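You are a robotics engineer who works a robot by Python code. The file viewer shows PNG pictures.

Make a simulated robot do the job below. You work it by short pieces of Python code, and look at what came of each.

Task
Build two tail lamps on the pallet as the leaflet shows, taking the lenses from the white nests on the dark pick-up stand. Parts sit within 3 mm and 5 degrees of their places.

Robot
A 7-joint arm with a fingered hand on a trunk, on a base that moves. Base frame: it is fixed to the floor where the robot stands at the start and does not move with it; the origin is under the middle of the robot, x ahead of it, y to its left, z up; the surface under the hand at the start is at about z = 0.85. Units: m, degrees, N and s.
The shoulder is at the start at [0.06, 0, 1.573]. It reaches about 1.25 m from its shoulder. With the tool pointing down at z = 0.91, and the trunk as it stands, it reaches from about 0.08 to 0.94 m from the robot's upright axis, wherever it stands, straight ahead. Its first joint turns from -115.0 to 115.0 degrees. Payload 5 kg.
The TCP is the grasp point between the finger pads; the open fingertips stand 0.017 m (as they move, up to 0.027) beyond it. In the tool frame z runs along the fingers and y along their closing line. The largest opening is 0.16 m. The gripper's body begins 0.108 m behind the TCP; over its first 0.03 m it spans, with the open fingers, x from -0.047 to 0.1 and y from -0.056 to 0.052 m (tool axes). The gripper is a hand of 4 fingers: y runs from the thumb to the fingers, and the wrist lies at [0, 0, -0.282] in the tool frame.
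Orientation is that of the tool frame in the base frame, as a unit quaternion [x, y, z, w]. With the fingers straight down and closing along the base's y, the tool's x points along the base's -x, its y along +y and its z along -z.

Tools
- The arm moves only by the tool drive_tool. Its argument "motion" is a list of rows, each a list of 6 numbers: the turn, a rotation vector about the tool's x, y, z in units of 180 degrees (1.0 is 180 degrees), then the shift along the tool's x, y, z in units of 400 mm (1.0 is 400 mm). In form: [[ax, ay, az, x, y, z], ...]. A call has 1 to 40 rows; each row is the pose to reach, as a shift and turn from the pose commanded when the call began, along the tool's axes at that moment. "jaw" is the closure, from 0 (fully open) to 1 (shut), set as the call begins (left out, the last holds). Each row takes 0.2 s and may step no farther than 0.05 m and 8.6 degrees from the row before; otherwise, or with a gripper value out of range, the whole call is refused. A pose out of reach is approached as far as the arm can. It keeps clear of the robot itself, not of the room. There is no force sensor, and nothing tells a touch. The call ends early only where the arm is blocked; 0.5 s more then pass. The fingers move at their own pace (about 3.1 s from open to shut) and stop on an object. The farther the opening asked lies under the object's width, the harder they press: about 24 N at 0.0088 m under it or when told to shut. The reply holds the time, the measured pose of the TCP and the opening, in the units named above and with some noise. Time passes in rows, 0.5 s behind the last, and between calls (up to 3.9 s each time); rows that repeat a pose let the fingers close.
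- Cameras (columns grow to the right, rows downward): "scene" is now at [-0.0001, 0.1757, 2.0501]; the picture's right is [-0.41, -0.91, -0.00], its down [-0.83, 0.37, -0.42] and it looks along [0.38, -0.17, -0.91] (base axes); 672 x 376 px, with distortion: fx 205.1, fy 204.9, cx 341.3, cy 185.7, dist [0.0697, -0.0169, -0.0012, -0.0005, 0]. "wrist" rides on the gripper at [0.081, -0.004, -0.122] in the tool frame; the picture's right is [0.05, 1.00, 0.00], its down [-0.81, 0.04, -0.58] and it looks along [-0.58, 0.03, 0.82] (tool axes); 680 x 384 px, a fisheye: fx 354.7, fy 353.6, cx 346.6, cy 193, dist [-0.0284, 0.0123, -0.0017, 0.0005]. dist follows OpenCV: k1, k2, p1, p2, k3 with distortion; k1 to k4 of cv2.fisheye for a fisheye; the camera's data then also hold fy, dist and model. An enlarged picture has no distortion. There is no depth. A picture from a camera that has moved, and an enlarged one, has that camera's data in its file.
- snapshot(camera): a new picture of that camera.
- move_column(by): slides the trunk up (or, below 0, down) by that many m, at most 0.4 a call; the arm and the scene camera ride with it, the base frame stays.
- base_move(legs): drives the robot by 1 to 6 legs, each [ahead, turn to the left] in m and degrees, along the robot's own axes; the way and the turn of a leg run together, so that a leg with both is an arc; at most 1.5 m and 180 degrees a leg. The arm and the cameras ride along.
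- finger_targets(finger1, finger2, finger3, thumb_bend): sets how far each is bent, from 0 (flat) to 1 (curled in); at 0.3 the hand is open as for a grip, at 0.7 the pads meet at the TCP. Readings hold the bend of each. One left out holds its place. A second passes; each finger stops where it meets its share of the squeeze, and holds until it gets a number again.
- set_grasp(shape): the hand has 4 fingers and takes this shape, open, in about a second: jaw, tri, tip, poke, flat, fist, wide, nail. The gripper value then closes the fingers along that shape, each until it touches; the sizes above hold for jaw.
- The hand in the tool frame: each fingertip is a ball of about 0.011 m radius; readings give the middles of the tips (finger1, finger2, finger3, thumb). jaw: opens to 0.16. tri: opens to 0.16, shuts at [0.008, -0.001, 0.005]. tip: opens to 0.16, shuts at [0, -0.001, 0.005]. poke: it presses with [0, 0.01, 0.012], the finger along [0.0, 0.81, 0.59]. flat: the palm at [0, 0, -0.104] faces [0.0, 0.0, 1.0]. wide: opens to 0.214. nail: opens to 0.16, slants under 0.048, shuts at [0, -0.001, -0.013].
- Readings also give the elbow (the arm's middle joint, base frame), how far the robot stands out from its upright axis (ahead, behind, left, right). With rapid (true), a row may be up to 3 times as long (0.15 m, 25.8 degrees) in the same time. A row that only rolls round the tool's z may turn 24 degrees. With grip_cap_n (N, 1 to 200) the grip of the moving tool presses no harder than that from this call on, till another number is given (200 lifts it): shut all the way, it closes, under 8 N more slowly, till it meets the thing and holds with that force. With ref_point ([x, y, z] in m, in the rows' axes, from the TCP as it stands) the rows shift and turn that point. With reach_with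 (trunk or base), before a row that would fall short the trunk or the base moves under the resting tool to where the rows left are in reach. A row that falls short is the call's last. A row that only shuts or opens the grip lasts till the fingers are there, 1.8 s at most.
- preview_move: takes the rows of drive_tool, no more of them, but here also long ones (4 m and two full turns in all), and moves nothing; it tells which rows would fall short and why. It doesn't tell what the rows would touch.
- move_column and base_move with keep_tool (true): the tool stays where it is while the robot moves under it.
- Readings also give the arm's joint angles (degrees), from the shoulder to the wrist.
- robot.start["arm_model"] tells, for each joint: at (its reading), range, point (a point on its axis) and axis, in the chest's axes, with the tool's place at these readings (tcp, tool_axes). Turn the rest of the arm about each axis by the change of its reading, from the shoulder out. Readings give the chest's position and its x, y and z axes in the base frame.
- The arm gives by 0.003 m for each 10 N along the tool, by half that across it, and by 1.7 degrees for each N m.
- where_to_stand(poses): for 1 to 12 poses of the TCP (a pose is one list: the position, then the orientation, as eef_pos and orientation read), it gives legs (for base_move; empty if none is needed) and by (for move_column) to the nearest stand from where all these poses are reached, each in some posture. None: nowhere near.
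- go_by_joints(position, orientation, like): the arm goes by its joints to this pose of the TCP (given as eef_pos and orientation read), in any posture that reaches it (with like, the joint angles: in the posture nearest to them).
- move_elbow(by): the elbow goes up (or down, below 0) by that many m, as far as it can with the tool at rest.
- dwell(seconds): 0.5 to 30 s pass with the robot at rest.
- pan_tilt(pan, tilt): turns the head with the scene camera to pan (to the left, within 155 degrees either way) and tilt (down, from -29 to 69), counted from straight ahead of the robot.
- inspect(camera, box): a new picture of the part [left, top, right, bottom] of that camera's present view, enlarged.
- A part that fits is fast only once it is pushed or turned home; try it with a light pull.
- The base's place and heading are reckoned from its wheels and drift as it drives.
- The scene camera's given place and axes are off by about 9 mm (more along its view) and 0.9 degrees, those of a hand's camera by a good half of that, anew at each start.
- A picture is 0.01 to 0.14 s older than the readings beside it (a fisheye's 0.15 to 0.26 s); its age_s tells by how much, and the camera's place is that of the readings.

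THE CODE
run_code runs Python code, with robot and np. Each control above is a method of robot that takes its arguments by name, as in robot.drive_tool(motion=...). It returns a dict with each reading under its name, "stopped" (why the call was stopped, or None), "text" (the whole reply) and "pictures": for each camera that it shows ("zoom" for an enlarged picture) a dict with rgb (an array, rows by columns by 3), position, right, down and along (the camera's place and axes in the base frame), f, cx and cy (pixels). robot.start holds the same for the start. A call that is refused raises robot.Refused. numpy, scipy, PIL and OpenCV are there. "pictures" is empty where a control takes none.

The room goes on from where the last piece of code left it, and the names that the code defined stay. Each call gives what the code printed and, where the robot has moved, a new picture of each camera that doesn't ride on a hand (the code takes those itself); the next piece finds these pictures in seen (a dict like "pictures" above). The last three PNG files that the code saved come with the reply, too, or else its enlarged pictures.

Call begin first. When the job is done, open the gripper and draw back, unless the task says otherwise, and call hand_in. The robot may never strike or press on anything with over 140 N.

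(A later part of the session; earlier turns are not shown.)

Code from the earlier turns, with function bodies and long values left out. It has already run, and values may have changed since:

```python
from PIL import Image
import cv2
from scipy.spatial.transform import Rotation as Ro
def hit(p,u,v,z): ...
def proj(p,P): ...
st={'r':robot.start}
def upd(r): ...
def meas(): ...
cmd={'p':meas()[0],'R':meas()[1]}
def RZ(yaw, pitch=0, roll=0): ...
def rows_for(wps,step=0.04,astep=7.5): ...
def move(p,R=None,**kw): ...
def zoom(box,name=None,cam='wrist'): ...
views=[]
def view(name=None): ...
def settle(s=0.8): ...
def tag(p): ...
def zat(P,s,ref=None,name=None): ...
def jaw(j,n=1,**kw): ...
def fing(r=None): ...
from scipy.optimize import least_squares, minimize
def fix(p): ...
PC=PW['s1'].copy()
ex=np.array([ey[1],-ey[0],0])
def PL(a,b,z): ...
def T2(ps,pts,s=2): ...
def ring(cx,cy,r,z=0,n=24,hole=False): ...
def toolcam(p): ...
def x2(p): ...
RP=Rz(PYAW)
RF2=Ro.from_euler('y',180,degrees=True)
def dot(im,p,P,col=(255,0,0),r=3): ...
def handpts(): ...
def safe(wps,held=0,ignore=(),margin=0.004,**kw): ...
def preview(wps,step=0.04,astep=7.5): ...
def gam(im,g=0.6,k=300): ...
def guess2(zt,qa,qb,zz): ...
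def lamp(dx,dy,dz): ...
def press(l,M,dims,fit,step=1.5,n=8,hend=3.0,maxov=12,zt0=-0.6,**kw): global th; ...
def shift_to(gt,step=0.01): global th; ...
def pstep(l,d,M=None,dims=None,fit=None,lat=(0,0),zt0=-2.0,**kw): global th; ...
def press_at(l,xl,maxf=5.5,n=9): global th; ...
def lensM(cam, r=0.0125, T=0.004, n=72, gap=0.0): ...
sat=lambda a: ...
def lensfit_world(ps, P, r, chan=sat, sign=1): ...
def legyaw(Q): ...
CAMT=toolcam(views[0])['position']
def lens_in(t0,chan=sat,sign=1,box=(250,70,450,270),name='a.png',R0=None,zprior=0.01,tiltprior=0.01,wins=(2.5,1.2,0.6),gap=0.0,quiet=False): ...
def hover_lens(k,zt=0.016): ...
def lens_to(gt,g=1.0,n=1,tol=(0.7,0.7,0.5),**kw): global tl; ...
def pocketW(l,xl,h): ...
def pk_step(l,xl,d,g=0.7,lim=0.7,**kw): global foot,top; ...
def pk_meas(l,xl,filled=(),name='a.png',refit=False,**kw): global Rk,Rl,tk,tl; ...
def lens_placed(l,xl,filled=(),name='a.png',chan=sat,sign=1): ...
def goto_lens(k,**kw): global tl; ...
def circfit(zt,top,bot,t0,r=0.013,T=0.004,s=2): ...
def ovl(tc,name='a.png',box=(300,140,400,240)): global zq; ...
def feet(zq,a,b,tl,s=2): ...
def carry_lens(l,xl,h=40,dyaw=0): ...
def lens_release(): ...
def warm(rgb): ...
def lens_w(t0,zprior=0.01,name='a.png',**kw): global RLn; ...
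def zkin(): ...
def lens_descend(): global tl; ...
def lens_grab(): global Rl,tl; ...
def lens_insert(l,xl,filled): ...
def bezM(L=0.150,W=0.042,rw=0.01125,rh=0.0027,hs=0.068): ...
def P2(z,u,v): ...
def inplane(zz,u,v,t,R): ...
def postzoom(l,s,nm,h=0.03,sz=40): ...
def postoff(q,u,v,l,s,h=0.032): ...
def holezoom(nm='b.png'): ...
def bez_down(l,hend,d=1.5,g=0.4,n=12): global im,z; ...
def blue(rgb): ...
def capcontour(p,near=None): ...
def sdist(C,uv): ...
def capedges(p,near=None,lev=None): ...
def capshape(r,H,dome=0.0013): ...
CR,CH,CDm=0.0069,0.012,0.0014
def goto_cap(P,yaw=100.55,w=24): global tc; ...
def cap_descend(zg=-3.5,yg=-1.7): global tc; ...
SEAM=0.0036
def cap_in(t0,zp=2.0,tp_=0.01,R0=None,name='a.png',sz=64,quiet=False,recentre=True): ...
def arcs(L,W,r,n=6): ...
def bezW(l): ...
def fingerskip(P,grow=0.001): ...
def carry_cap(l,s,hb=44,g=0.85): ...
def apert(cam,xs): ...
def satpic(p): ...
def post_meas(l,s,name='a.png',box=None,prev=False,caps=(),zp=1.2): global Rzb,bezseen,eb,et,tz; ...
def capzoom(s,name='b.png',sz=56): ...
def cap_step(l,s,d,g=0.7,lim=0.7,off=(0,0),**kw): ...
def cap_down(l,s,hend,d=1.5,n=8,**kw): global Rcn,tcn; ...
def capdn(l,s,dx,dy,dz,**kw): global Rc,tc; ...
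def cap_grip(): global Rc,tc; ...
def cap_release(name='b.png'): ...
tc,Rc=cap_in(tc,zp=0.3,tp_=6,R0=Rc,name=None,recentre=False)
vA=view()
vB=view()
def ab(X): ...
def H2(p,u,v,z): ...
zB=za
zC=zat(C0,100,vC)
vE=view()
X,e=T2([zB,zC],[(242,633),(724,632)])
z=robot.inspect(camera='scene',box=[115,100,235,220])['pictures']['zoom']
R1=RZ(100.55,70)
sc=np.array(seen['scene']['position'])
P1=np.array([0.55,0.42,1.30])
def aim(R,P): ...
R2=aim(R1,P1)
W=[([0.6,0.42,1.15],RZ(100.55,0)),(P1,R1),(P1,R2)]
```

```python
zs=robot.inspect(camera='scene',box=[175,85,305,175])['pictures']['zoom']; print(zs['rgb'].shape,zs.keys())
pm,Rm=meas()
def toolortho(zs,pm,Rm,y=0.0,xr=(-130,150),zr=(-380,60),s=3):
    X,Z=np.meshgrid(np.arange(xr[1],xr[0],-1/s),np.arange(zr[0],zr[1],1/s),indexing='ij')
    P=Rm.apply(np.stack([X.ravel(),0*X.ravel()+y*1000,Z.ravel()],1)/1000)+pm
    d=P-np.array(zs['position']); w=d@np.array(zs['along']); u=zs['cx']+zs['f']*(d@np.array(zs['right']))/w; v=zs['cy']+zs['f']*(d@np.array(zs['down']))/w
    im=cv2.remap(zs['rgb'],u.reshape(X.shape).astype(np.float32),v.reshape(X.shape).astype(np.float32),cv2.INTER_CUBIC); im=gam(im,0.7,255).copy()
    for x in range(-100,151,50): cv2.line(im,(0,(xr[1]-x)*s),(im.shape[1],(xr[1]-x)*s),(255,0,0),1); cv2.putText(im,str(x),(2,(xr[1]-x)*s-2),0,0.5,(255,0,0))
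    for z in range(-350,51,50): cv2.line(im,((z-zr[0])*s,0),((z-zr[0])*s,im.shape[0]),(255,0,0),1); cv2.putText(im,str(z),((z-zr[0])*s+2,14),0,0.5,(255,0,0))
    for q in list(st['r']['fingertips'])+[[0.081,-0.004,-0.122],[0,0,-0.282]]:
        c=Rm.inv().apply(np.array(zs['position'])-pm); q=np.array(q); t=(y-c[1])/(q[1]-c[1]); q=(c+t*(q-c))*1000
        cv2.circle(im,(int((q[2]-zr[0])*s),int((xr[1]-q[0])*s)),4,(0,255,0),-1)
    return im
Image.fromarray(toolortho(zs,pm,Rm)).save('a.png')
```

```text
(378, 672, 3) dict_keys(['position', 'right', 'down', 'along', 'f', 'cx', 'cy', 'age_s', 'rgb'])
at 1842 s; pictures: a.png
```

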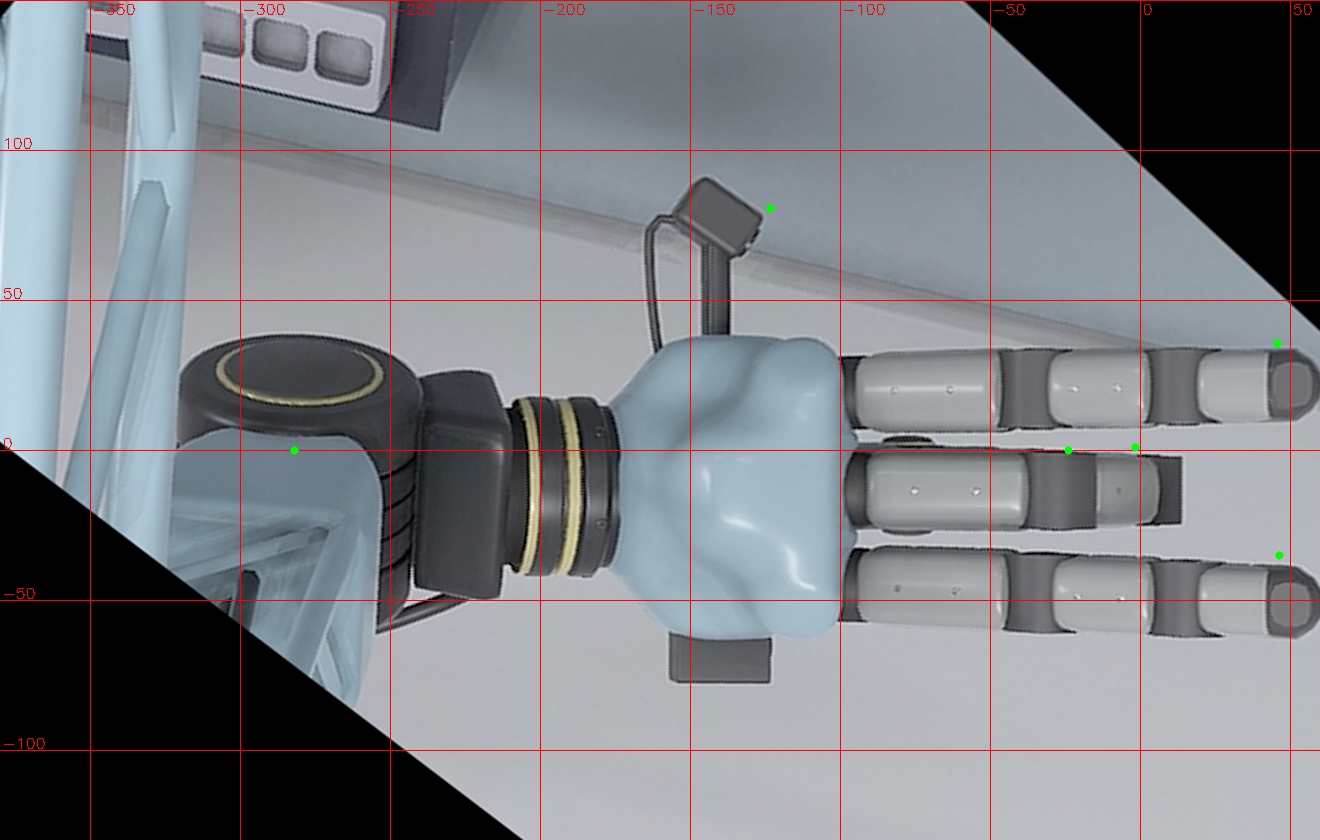

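```python
AM=robot.start['arm_model']
def fk(q=None):
    r=st['r']; q=np.array(r['joint angles'] if q is None else q); dq=np.radians(q-np.array(AM['at']))
    pts=np.array(AM['point'],float); axs=np.array(AM['axis'],float); tcp=np.array(AM['tcp'],float)
    for i in range(7):
        Rr=Ro.from_rotvec(axs[i]/np.linalg.norm(axs[i])*dq[i]); c=pts[i].copy()
        pts[i+1:]=Rr.apply(pts[i+1:]-c)+c if i<6 else pts[i+1:]; axs[i+1:]=Rr.apply(axs[i+1:]) if i<6 else axs[i+1:]; tcp=Rr.apply(tcp-c)+c
    C=np.array(r['chest axes']); c0=np.array(r['chest position']); return pts@C+c0,axs@C,tcp@C+c0
pts,axs,tcp=fk(); print(tcp,meas()[0],pts[3],st['r']['elbow'])
W=[(P1,R1),([0.6,0.36,1.15],RZ(100.55,0)),(PL(230,280,1.10),RZ(10.53,0))]
print(preview(W)); safe(W,step=0.03,astep=6); settle(0.5)
upd(robot.set_grasp(shape='tip')); jaw(1-30/160,8,grip_cap_n=5); settle(2.5); fing(); print(st['r']['joint angles'],st['r']['elbow'])
v=view(); Image.fromarray(gam(x2(v),0.75,255)).save('a.png')
```

```text
[0.5492 0.4213 1.2996] [0.5497 0.4216 1.2999] [0.3788 0.152  1.8036] [0.3784, 0.1487, 1.8019]
every row is in reach
fingertips at the last pose, as now bent (base frame): [[0.667, 0.429, 1.114], [0.716, 0.333, 1.11], [0.726, 0.439, 1.113], [0.724, 0.288, 1.113]]
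1857.5 tip w 0.0314 bend [0.01, 0.63, 0.01, 0.62] tips [[29.7, 124.7, -15.2], [1.1, 25.1, 6.7], [-29.9, 124.2, -14.8], [-0.7, -28.2, 4.3]]
[-59.2, 67.0, -53.9, 91.4, -116.6, -56.6, 62.9] [0.3307, 0.3838, 1.6186]
at 1858 s; pictures: scene, a.png
```

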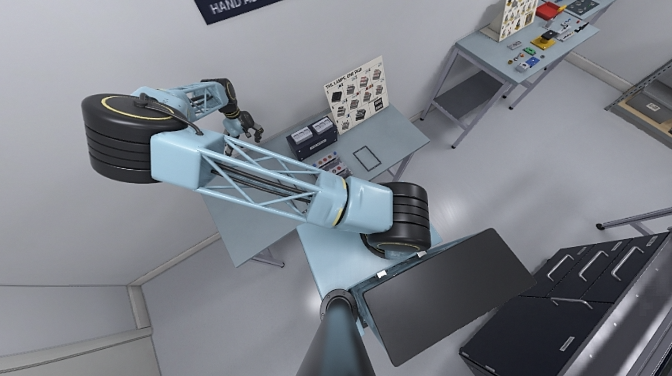

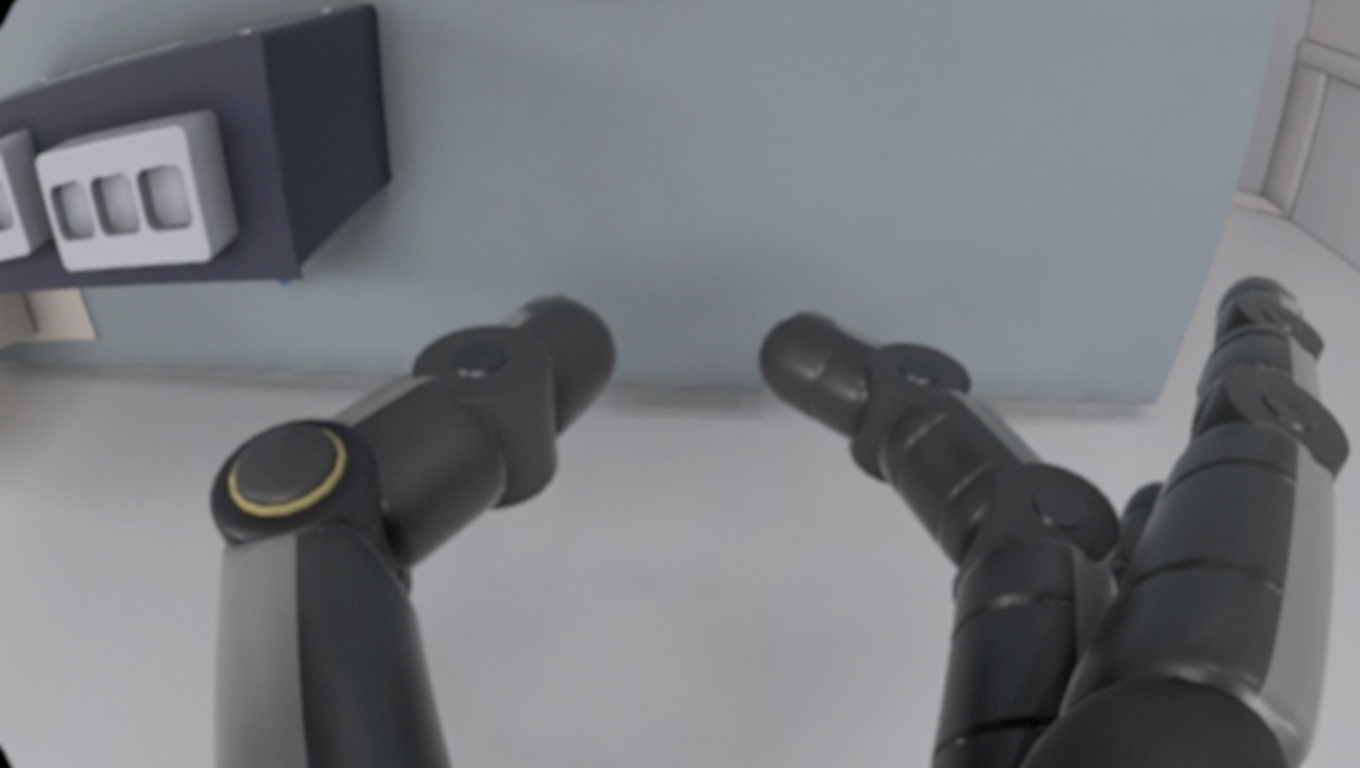

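```python
vF=v
zF=zat(PL(250,90,0.98),110,vF); Image.fromarray(gam(x2(zF),0.75,255)).save('a.png')
X,e=T2([vA,vB,vF],((668,404),(726,139),(302,278))); print('stand bl',ab(X),e)
print('nest back edge',[H2(vF,*q,0.995) for q in((80,270),(140,267),(195,263))])
print('stand back edge',[H2(vF,*q,0.970) for q in((5,289),(150,282),(300,278))])
upd(robot.move_column(by=-0.10,keep_tool=True)); settle(0.6); print(meas()[0],cmd['p'])
upd(robot.move_elbow(by=0.25)); settle(0.6); print(st['r']['joint angles'],st['r']['elbow'],st['r']['chest position']); print(meas()[0],cmd['p'])
```

```text
stand bl [275.9 112.  971. ] [0.45 0.85 0.55]
nest back edge [array([255.6,  -8.2, 995. ]), array([256.2,  37. , 995. ]), array([255.8,  72.6, 995. ])]
stand back edge [array([ 275.6, -123.9,  970. ]), array([276.5,  14.8, 970. ]), array([276.9, 110.4, 970. ])]
[0.72   0.3117 1.1   ] [0.7196 0.3107 1.1   ]
[-39.6, 45.5, -21.0, 91.9, -159.1, -46.4, 89.3] [0.3686, 0.2338, 1.67] [-0.0003, -0.0002, 1.3475]
[0.72   0.3116 1.0999] [0.7196 0.3107 1.1   ]
at 1863 s; pictures: scene, a.png
```

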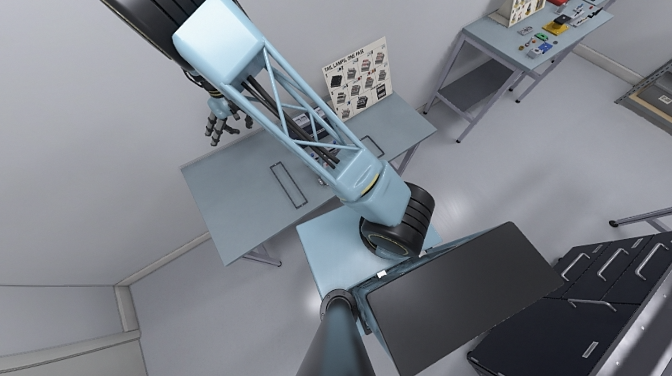

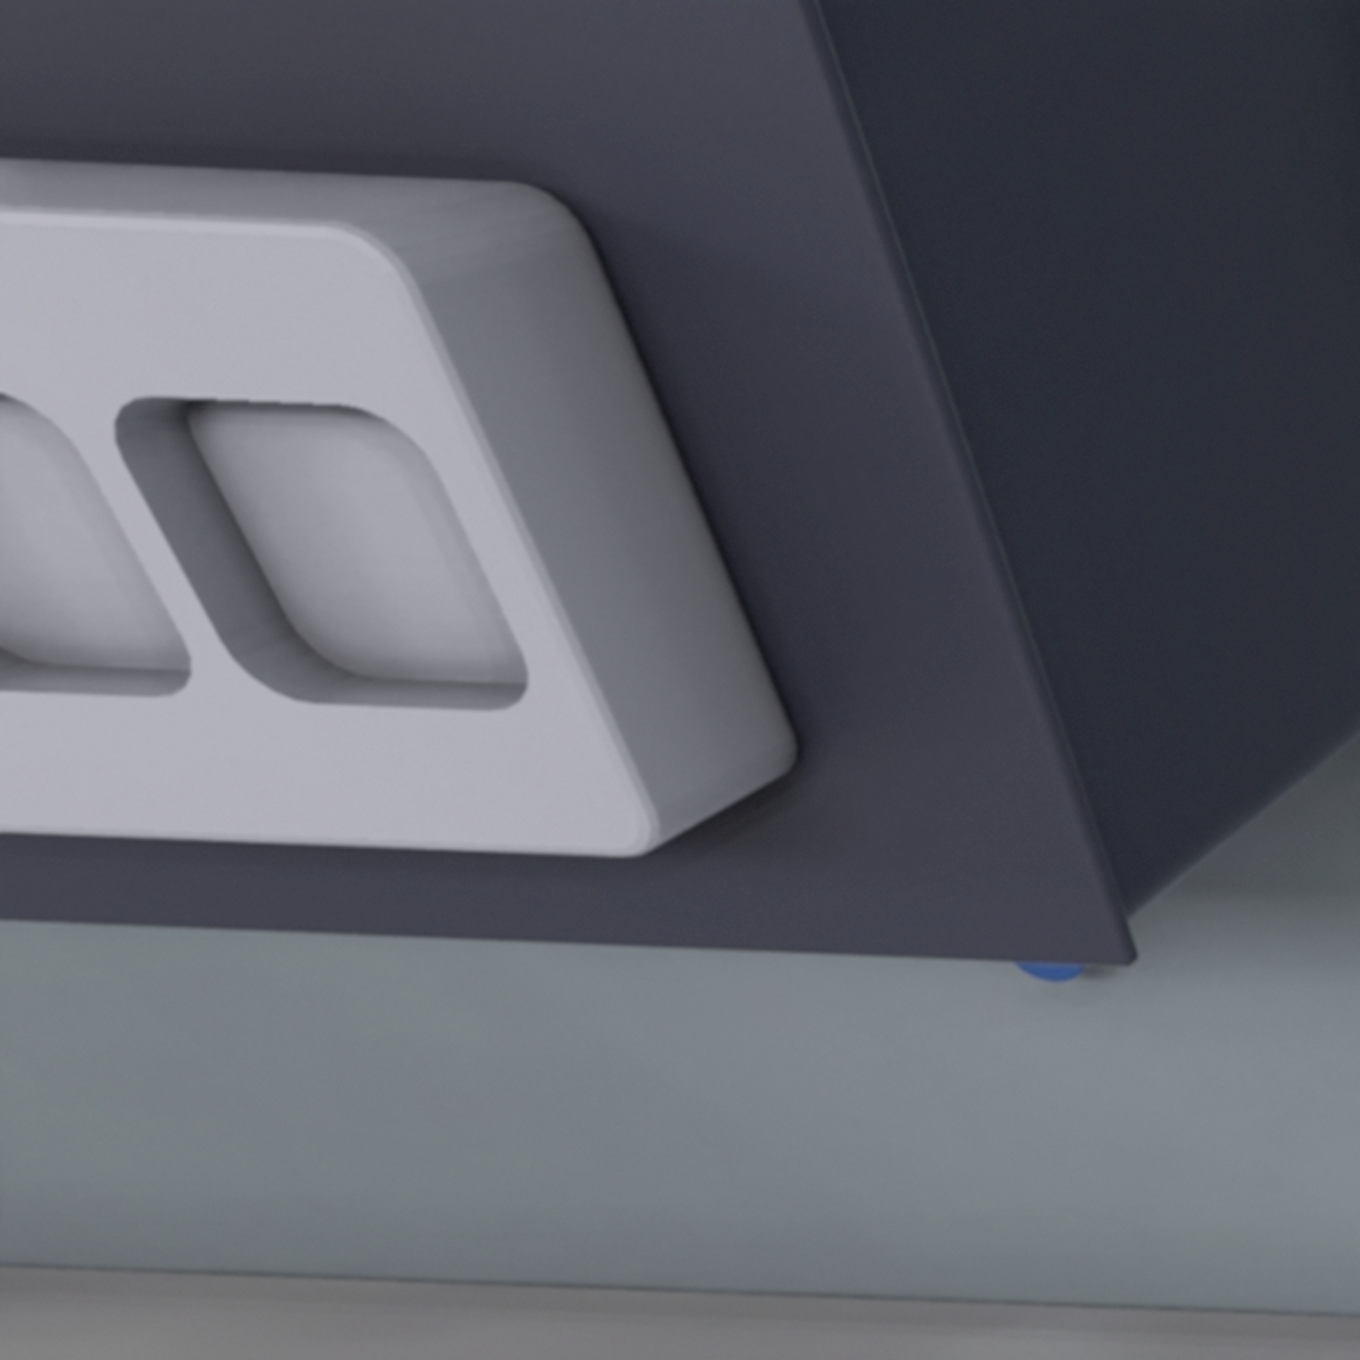

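```python
safe([([0.50,0.22,1.17],RZ(10.53))],step=0.03); settle(0.6); q=st['r']['joint angles']; print(q,st['r']['elbow'])
def ik(p,R,q0,q3=0):
    Ta=np.array(AM['tool_axes'],float)
    def full(q):
        dq=np.radians(q-np.array(AM['at'])); Rt=Ro.identity()
        for i in range(6,-1,-1): Rt=Ro.from_rotvec(np.array(AM['axis'][i])*dq[i])*Rt
        return Rt*Ro.from_matrix(Ta.T)
    def res(q): return np.r_[(fk(q)[2]-p)*1000,np.degrees((full(q)*R.inv()).as_rotvec())*5,(q[2]-q3)]
    s=least_squares(res,np.array(q0,float)); return s.x,s.cost
print(ik(cmd['p'],cmd['R'],q,q[2]))
ql,c=ik(cmd['p'],cmd['R'],[-26,30,0,125,0,20,-100]); print(ql,c)
qg,c=ik(PL(327,27,0.869),RZ(10.53,-8),[-5,70,0,60,0,50,-80]); print(qg,c); pts,axs,_=fk(qg); print(ab(pts[5]),axs[5]@ex,ab(pts[3]))
```

```text
[-67.5, 25.6, -47.9, 127.6, -149.0, -38.8, 77.0] [0.1838, 0.2114, 1.7855]
(array([ -67.4818,   25.2967,  -47.9   ,  127.5017, -149.6777,  -38.9487,   77.4811]), np.float64(2.225300316752202e-25))
[-26.5279  18.2386   0.     127.5109   0.0274  34.2457 -74.0186] 3.672899582244512e-26
[ -5.9075  73.6571   0.      61.9062  -0.785   52.4083 -94.0981] 1.29014372481451e-22
[ 366.2   27.  1148. ] 0.07072621401085667 [  13.9   55.7 1446.8]
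at 1866 s; pictures: scene
```

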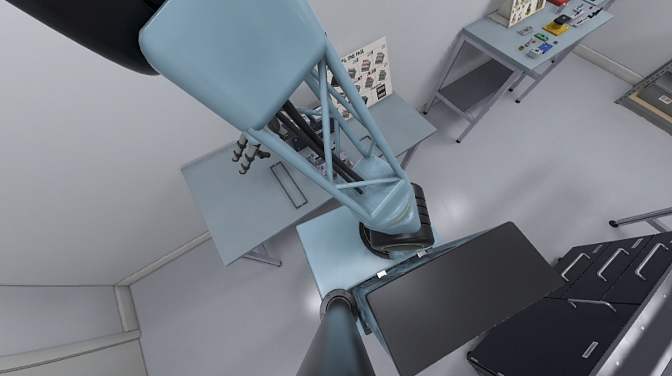

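```python
q=np.array(st['r']['joint angles'])
T=np.array([fk(q+(ql-q)*t)[2] for t in np.linspace(0,1,11)]); print(np.array([ab(x) for x in T]))
assert T[:,2].min()>1.12 and max(ab(x)[0] for x in T)<260
r=upd(robot.go_by_joints(position=cmd['p'].tolist(),orientation=cmd['R'].as_quat().tolist(),like=ql.tolist())); settle(0.8)
print(r['stopped'],st['r']['joint angles'],st['r']['elbow'],meas()[0],cmd['p'],np.degrees((meas()[1]*cmd['R'].inv()).as_rotvec()))
```

```text
[[  -2.8  231.8 1167.5]
 [  39.9  267.3 1167. ]
 [  82.8  284.4 1175. ]
 [ 119.8  283.  1185.9]
 [ 145.4  266.6 1194.8]
 [ 155.7  241.4 1198.3]
 [ 148.9  215.1 1195.3]
 [ 125.7  195.7 1187. ]
 [  89.2  189.6 1176.8]
 [  44.5  201.  1169.4]
 [  -2.5  230.9 1170. ]]
None [-23.9, 18.2, 3.0, 127.6, -1.9, 34.1, -72.3] [0.2386, 0.0817, 1.8084] [0.5008 0.2195 1.1702] [0.5  0.22 1.17] [ 0.0105 -0.1141  0.0248]
at 1873 s; pictures: scene
```

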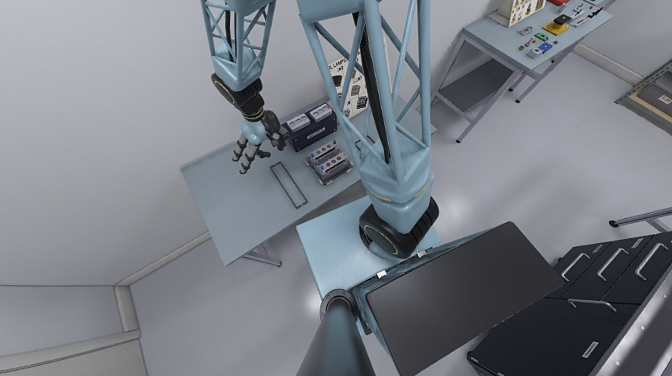

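```python
def hand2():
    P=[]; poly=np.array([(88,-121),(75,-130),(89,-153),(103,-142),(88,-121)],float)
    for i in range(4):
        for t in np.linspace(0,1,9):
            c=poly[i]+(poly[i+1]-poly[i])*t
            P+=[[c[0],y,c[1],0] for y in(-19,-4,11)]
    ncam=len(P)
    P+=[[x,y,-133,0] for x in range(50,80,5) for y in(-10,6)]
    P+=[[x,y,z,0] for x in(-47,50) for y in(-56,0,52) for z in(-106,-120,-135,-160)]+[[-66,y,z,0] for y in(-40,40) for z in(-118,-152)]
    Hp=handpts()[:-3]*1000
    for k in range(4):
        F=Hp[4*k:4*k+4]
        for i in range(3):
            for t in np.linspace(0,1,5): c=F[i]+(F[i+1]-F[i])*t; P.append([c[0],c[1],c[2],13])
    return np.array(P,float),ncam
def gapclear(p,R,ax=None):
    H,nc=hand2(); q=RP.inv().apply(R.apply(H[:,:3]/1000)+p-[PC[0],PC[1],0])*1000
    def bd(lo,hi): return np.linalg.norm(np.maximum(np.maximum(np.array(lo)-q,q-np.array(hi)),0),axis=1)-H[:,3]
    w=ab(p+R.apply([0,0,-0.282])); s=abs(fk()[1][5]@ex) if ax is None else ax
    return dict(nest=round(float(bd([194,-150,0],[256,86,995]).min()),1),stand=round(float(bd([160,-175,0],[277,113,971]).min()),1),wall_hand=round(float((424-q[:,0]-H[:,3]).min()),1),wall_wrist=round(float(424-w[0]-42*np.sqrt(1-s*s)-40*s),1))
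for th in(6,7,8,9):
    R=RZ(10.53,-th); p=PL(327,27,0.8505+0.0125)-R.apply([0,-0.0015,0.005]); print(th,ab(p),gapclear(p,R,0.07))
RG=RZ(10.53,-7.5)
W=[(PL(200,150,1.10),RZ(10.53,-4)),(PL(318,27,1.03),RG)]
print(preview(W)); safe(W,step=0.025); settle(0.8); print(st['r']['joint angles'],st['r']['elbow'],gapclear(*meas()),fk()[1][5]@ex)
v=view(); Image.fromarray(gam(x2(v),0.75,255)).save('a.png')
```

```text
6 [327.5  28.5 868. ] {'nest': 2.5, 'stand': 14.1, 'wall_hand': 15.0, 'wall_wrist': 22.3}
7 [327.6  28.5 868. ] {'nest': 3.8, 'stand': 15.9, 'wall_hand': 12.4, 'wall_wrist': 17.3}
8 [327.7  28.5 868. ] {'nest': 5.2, 'stand': 17.1, 'wall_hand': 9.8, 'wall_wrist': 12.4}
9 [327.8  28.5 867.9] {'nest': 7.3, 'stand': 18.1, 'wall_hand': 7.3, 'wall_wrist': 7.4}
every row is in reach
fingertips at the last pose, as now bent (base frame): [[0.802, 0.196, 1.049], [0.847, 0.103, 1.024], [0.861, 0.207, 1.041], [0.857, 0.05, 1.026]]
[-5.1, 58.9, 1.3, 70.4, -2.1, 58.5, -93.6] [0.5064, 0.0392, 1.5679] {'nest': 54.0, 'stand': 53.0, 'wall_hand': 19.4, 'wall_wrist': 22.8} 0.05971258994602712
at 1878 s; pictures: scene, a.png
```

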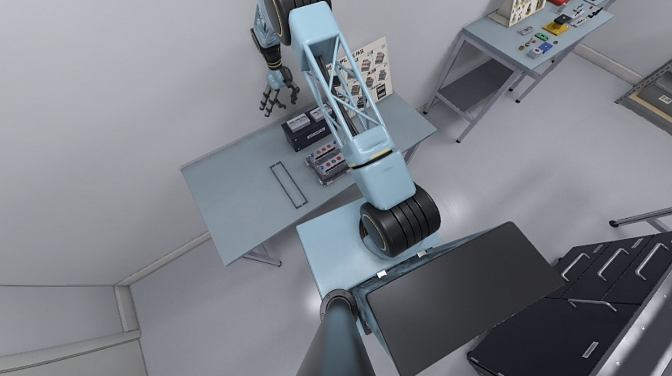

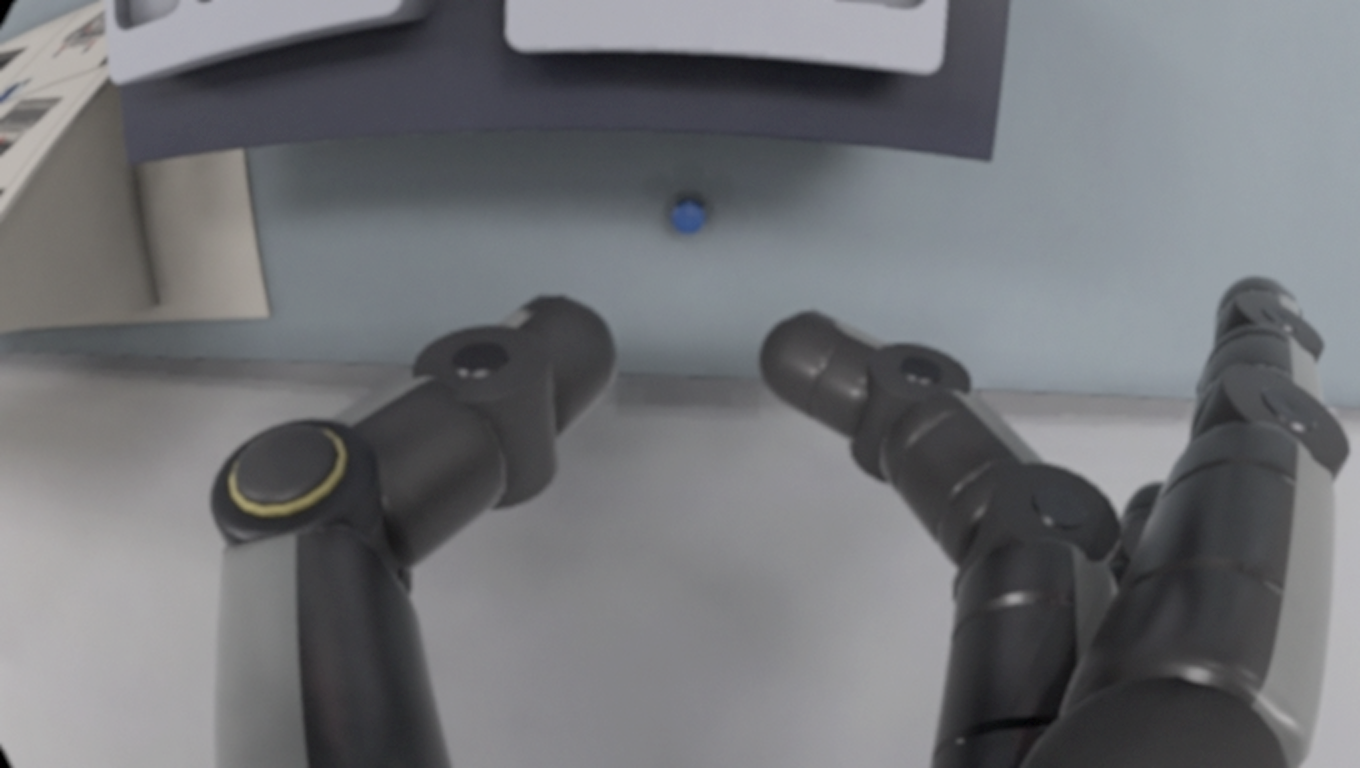

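```python
vG=v
print('nest back',[H2(vG,*q,0.995) for q in((530,52),(700,56),(920,73))],'stand back',[H2(vG,*q,0.971) for q in((400,131),(690,132),(991,160))],'cap',H2(vG,688,217,0.8635),'table',[H2(vG,*q,0.8505) for q in((300,363),(690,376),(1100,395))])
X,e=T2([vA,vB,vF,vG],((668,404),(726,139),(302,278),(991,160))); print(ab(X),e)
print(ab(T2([vA,vG],((577,128),(688,217)))[0]))
RG=RZ(10.53,-8)
def gmove(p,R=None,step=0.01,m=3):
    R=cmd['R'] if R is None else R
    for pp,RR in rows_for([(p,R)],0.01,2):
        c=gapclear(pp,RR)
        if min(c.values())<m: raise RuntimeError('clearance %s at %s'%(c,ab(pp)))
    move(p,R,step=step,verbose=False); settle(0.7); pm,Rm=meas(); print('at',ab(pm),'err',((pm-cmd['p'])*1000).round(1),np.degrees((Rm*cmd['R'].inv()).as_rotvec()).round(2),gapclear(pm,Rm))
gmove(PL(325,28,0.96),RG,step=0.015)
v=view(); Image.fromarray(gam(x2(v),0.75,255)).save('a.png')
gmove(PL(326,28,0.905),RG)
zs=robot.inspect(camera='scene',box=[230,40,350,160])['pictures']['zoom']; Image.fromarray(gam(zs['rgb'],0.75,255)).resize((1344,756),Image.BICUBIC).save('b.png')
v=view(); Image.fromarray(gam(x2(v),0.75,255)).save('c.png')
```

```text
nest back [array([255.8, -14.4, 995. ]), array([256.1,  25. , 995. ]), array([254.7,  77.4, 995. ])] stand back [array([276.8, -57.8, 971. ]), array([277.4,  23.9, 971. ]), array([276.5, 110.2, 971. ])] cap [327.5  26.  863.5] table [array([ 412.3, -181.8,  850.5]), array([410.6,  31.2, 850.5]), array([410.7, 265.3, 850.5])]
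[276.1 111.6 970.6] [0.32 1.21 0.59 1.2 ]
[326.1  25.9 868.6]
at [324.8  28.5 960.1] err [-0.3  0.5  0.1] [-0.06 -0.06  0.06] {'nest': 49.4, 'stand': 28.9, 'wall_hand': 12.8, 'wall_wrist': 15.8}
at [326.1  28.1 906.2] err [0.1 0.1 1.2] [-0.06 -0.06  0.06] {'nest': 39.8, 'stand': 15.4, 'wall_hand': 11.4, 'wall_wrist': 14.6}
at 1882 s; pictures: scene, a.png, b.png, c.png
```

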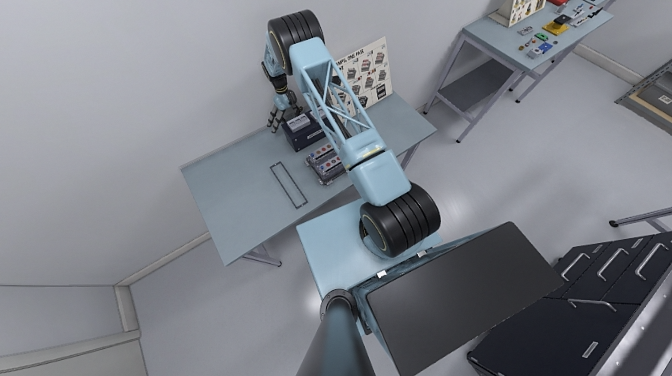

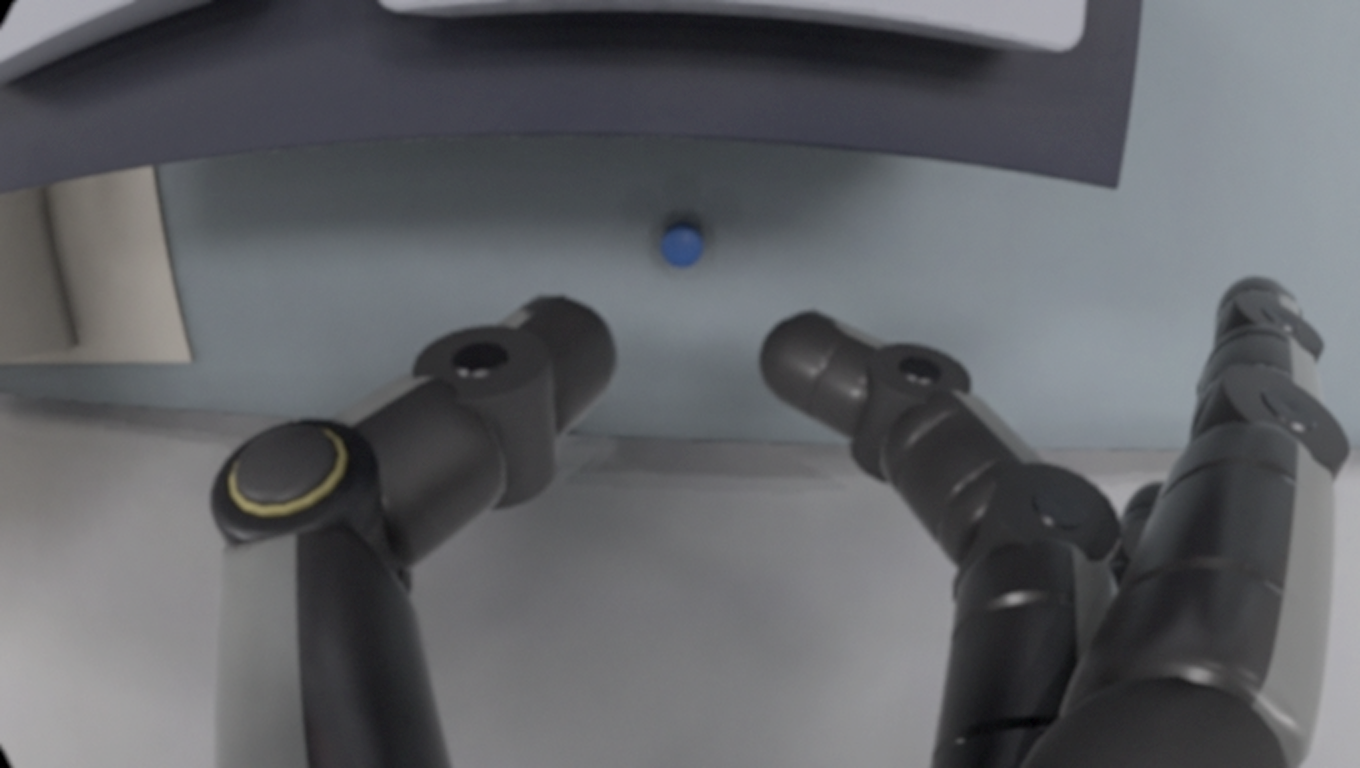

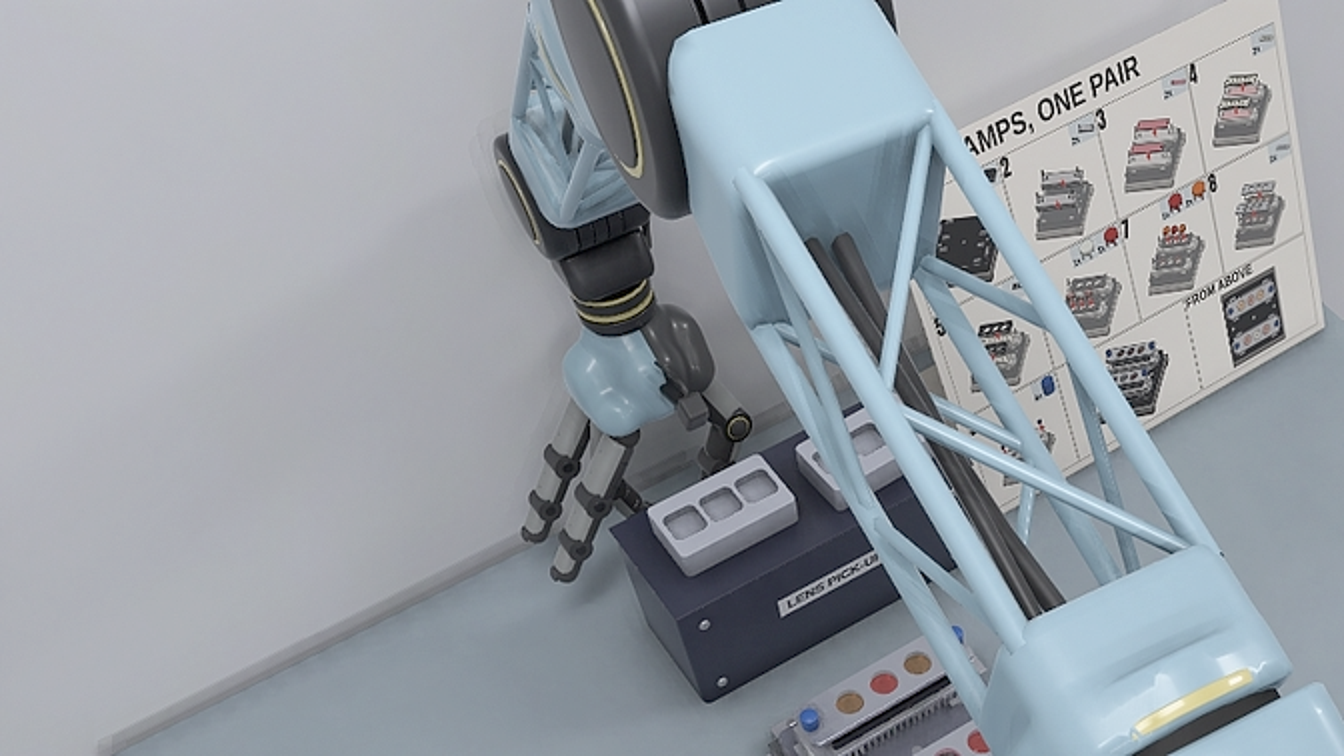

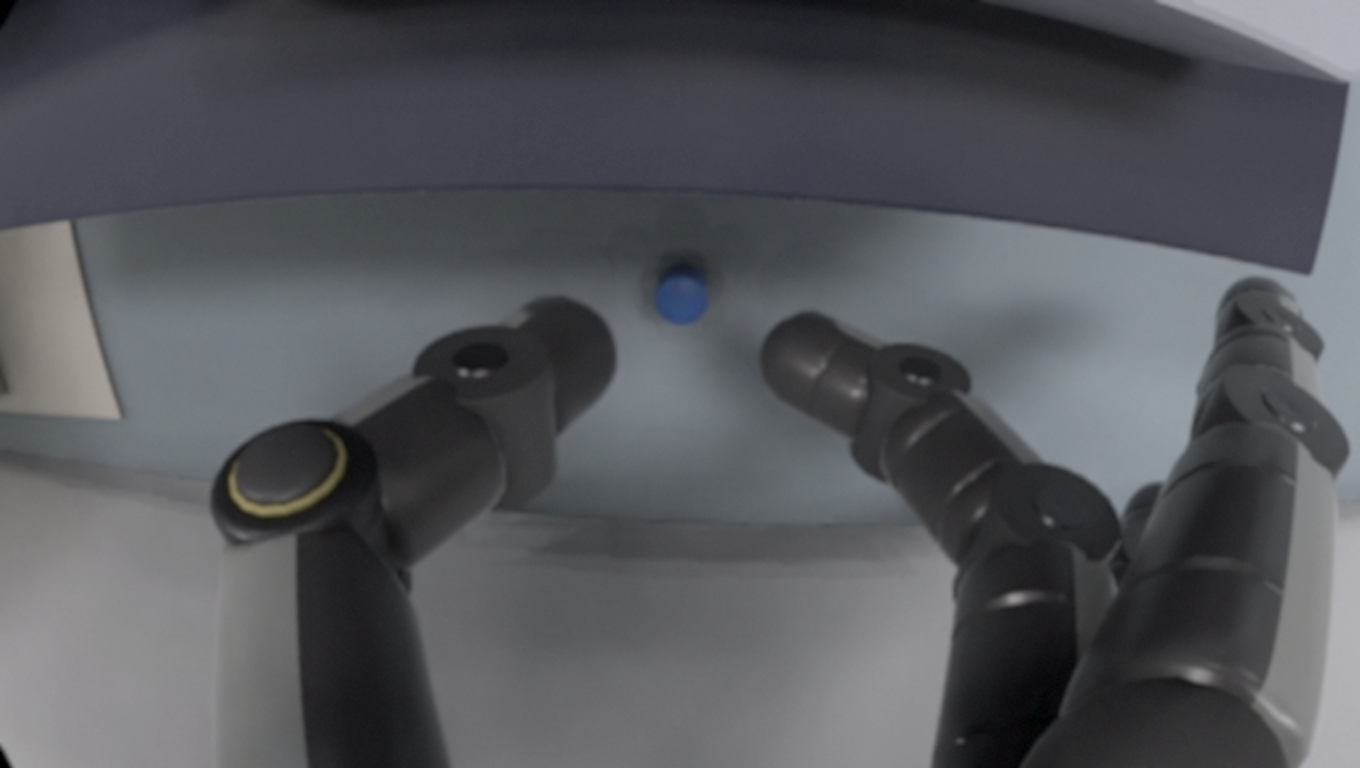

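```python
def upright(): return meas()[1].inv()*RZ(10.53)*RF2
def capmeas(zp=3,name='a.png',guess=None):
    global tc,capw
    pm,Rm=meas(); g=Rm.inv().apply((PL(327.5,26,0.8625) if guess is None else guess)-pm)
    tc,_=cap_in(g,zp=zp,R0=upright(),name=name,sz=56); capw=pm+Rm.apply(tc); print('cap world',ab(capw))
jaw(1-22/160,3); settle(1.0); fing()
capmeas()
gmove(PL(326,28,0.888)); capmeas(name='b.png',guess=capw); fing()
```

```text
1884.6 tip w 0.0227 bend [0.01, 0.65, 0.01, 0.64] tips [[29.7, 124.7, -15.2], [-0.2, 21.9, 6.2], [-29.9, 124.2, -14.8], [0.1, -24.7, 4.0]]
cap in tool [-7.31 -1.82 36.92] [-0.1 -8.   0.1] bottom [-8.97 -1.81 48.81] n 177 7 med 0.214
cap world [328.2  26.2 868.6]
at [325.9  27.9 887.2] err [-0.1 -0.1 -0.8] [-0.06 -0.06  0.06] {'nest': 24.2, 'stand': 15.1, 'wall_hand': 11.7, 'wall_wrist': 14.9}
cap in tool [-3.19 -2.18 15.48] [-0.1 -8.   0.1] bottom [-4.85 -2.17 27.37] n 192 10 med 0.112
cap world [326.9  25.7 871.4]
1886.3 tip w 0.0227 bend [0.01, 0.65, 0.01, 0.64] tips [[29.7, 124.7, -15.2], [-0.2, 21.9, 6.2], [-29.9, 124.2, -14.8], [0.1, -24.7, 4.0]]
at 1886 s; pictures: scene, a.png, b.png
```

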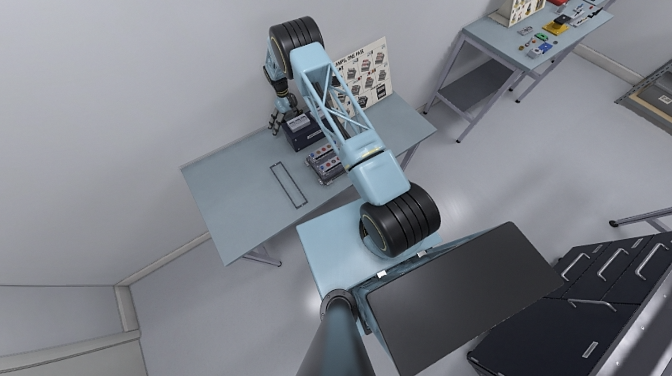

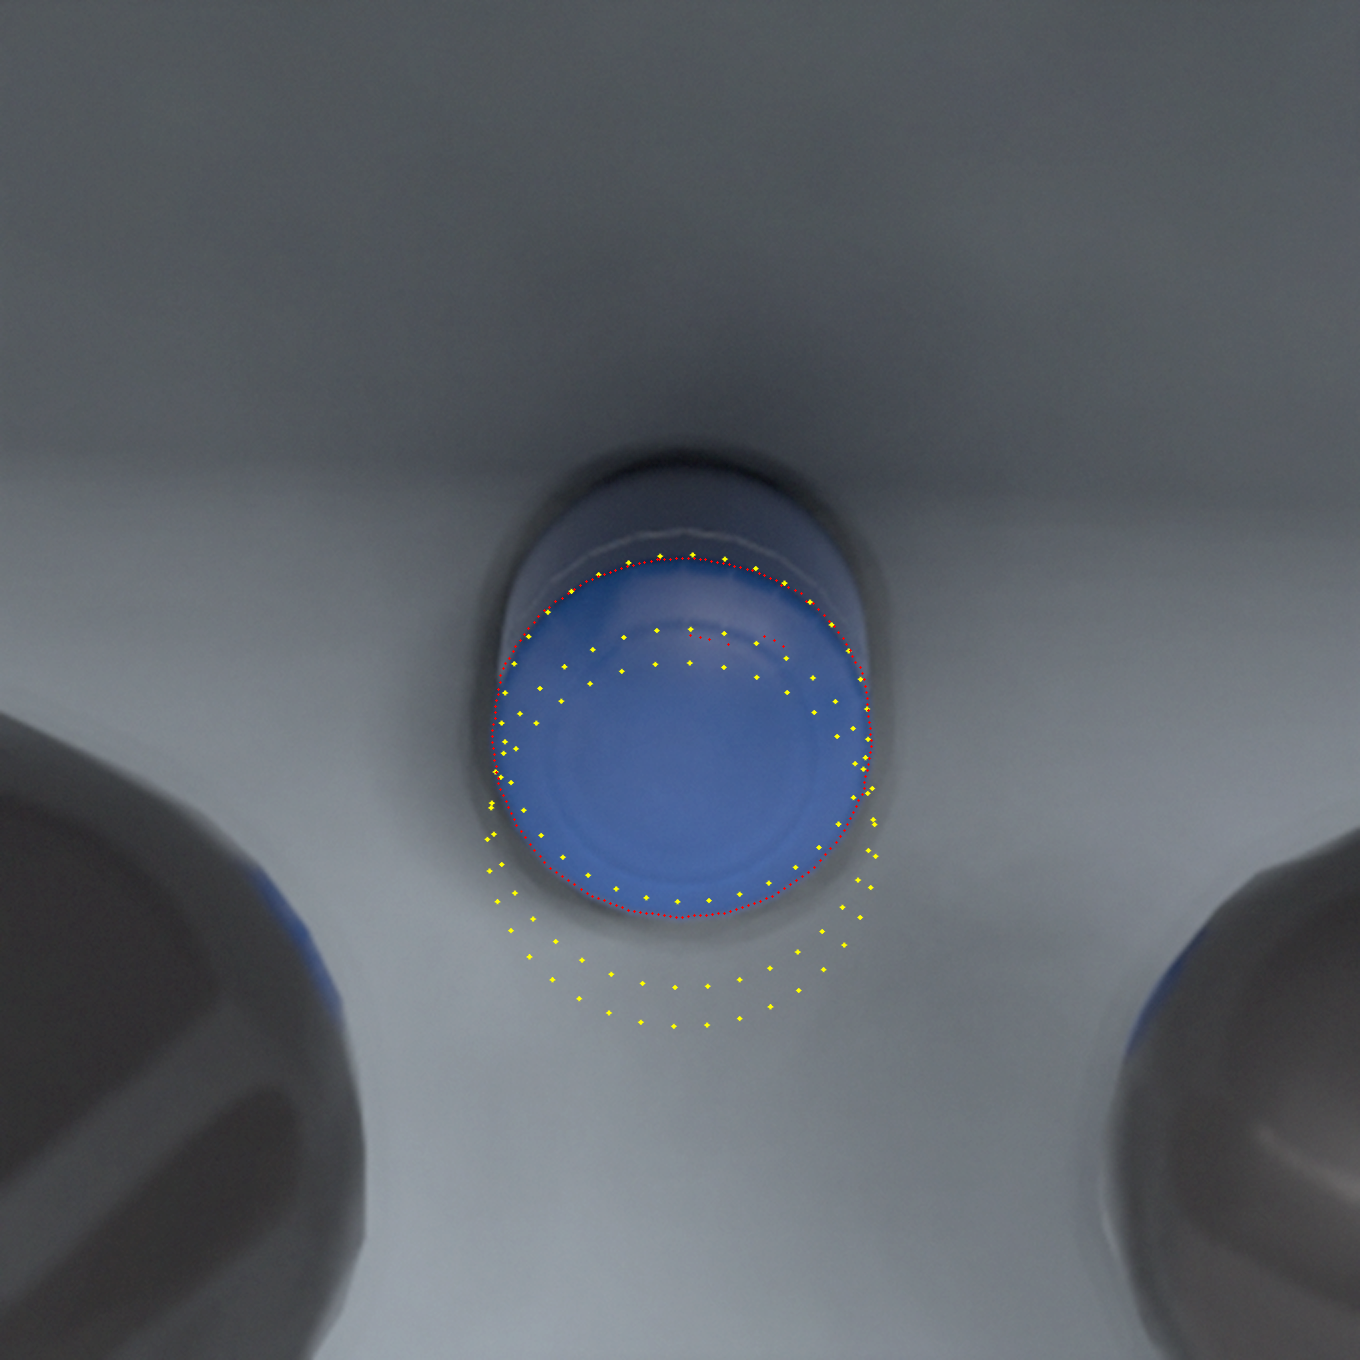

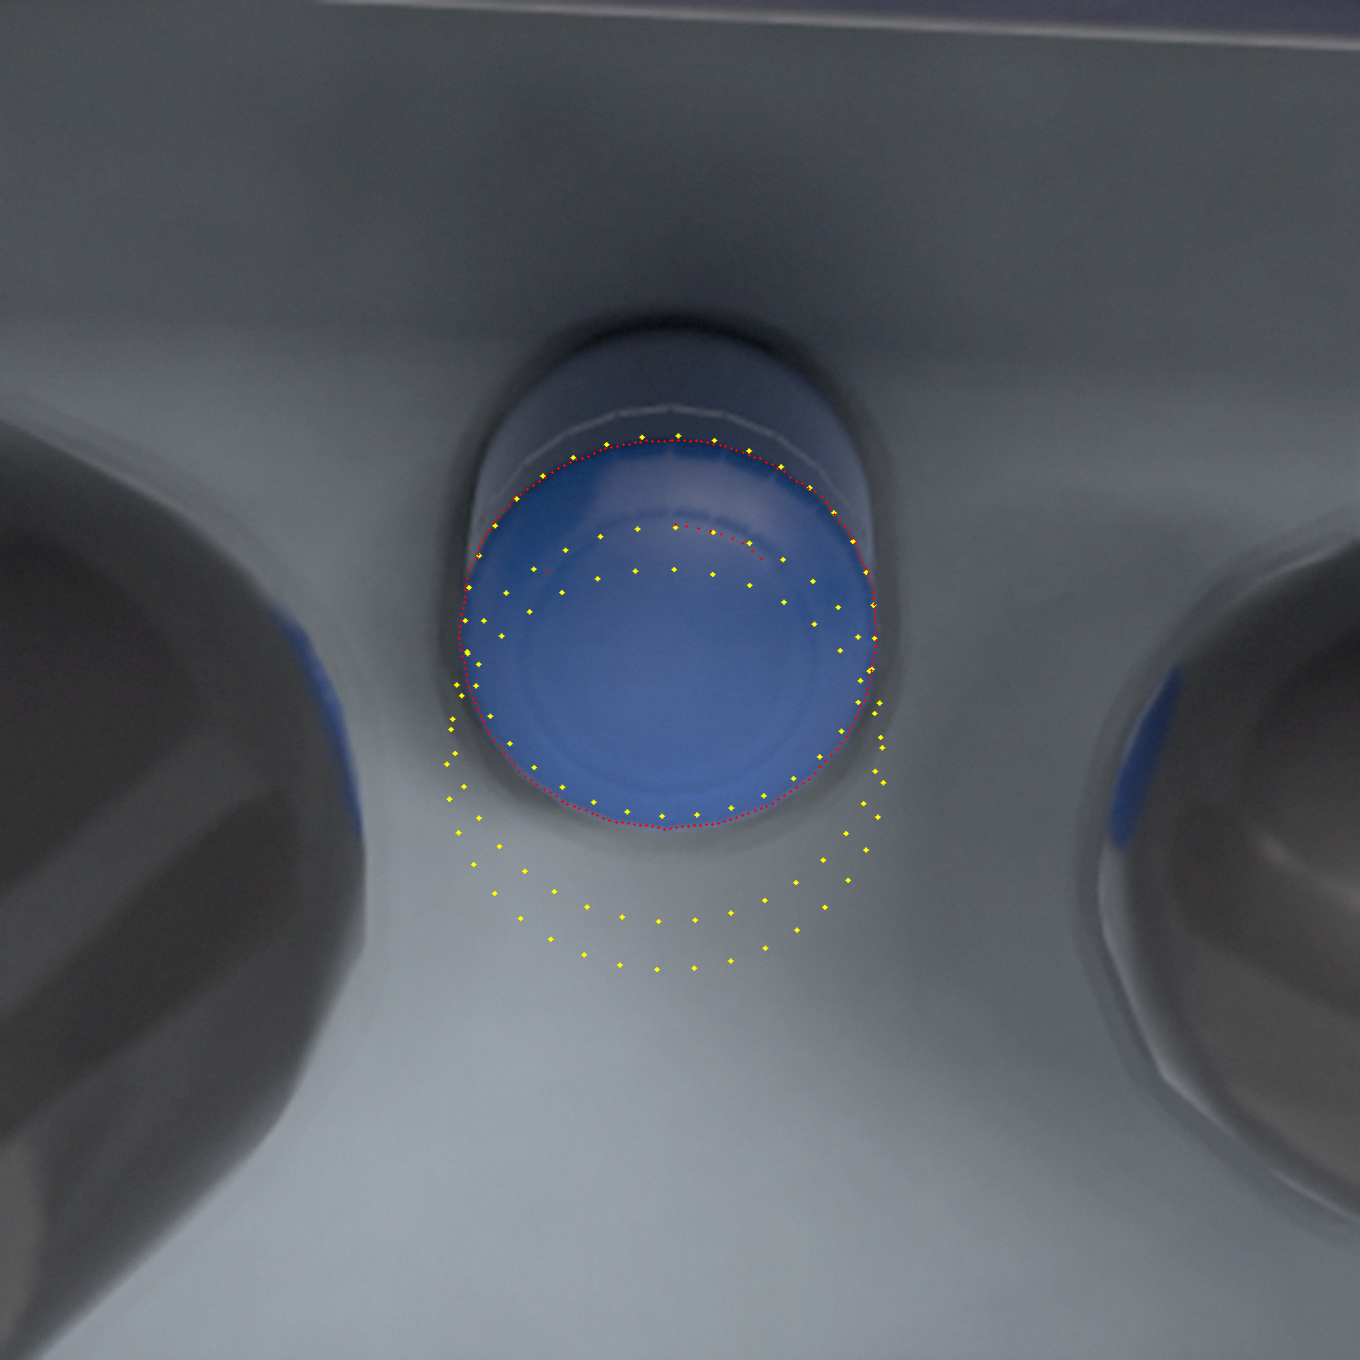

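```python
def captop(guess,name='a.png',zp=3,sz=56):
    global tc,capw
    pm,Rm=meas(); g=Rm.inv().apply(guess-pm); Ru=upright()
    u,v=proj(toolcam(views[0]),g)[0]; q=toolcam(fix(tag(zoom([u-sz/2,v-sz/2,u+sz/2,v+sz/2])))); C,_=capedges(q)
    S=Ru.apply(ring(0,0,CR-0.00003,0,72)[:,:3]); ppm=q['f']/np.linalg.norm(g-CAMT)/1000
    res=lambda x:np.r_[sdist(C,proj(q,S+g+x/1000))/ppm/0.1,x/[6,6,zp]]
    x=np.zeros(3); P=hit(q,*((C.max(0)+C.min(0))/2),g[2]); x[:2]=(P[:2]-g[:2])*1000
    jac=lambda x:np.stack([(res(x+0.02*np.eye(3)[k])-res(x))/0.02 for k in range(3)],1)
    x=least_squares(res,x,jac=jac,loss='soft_l1').x; tc=g+x/1000; capw=pm+Rm.apply(tc)
    print('rim in tool',(tc*1000).round(2),'world',ab(capw),len(C),'med %.3f'%np.median(np.abs(res(x)[:-3])*0.1))
    im=gam(x2(q),0.7,300)
    for h in(0,-SEAM,-CH): dot(im,q,Ru.apply(ring(0,0,CR,h,36)[:,:3])+tc,(255,255,0),2)
    if name: Image.fromarray(im).save(name)
captop(PL(327.5,26,0.8625))
print(ab(cmd['p']),ab(meas()[0]))
```

```text
rim in tool [-2.94 -2.2  23.56] world [325.5  25.7 863.5] 195 med 0.030
[326.  28. 888.] [325.9  27.9 887.2]
at 1886 s; pictures: a.png
```

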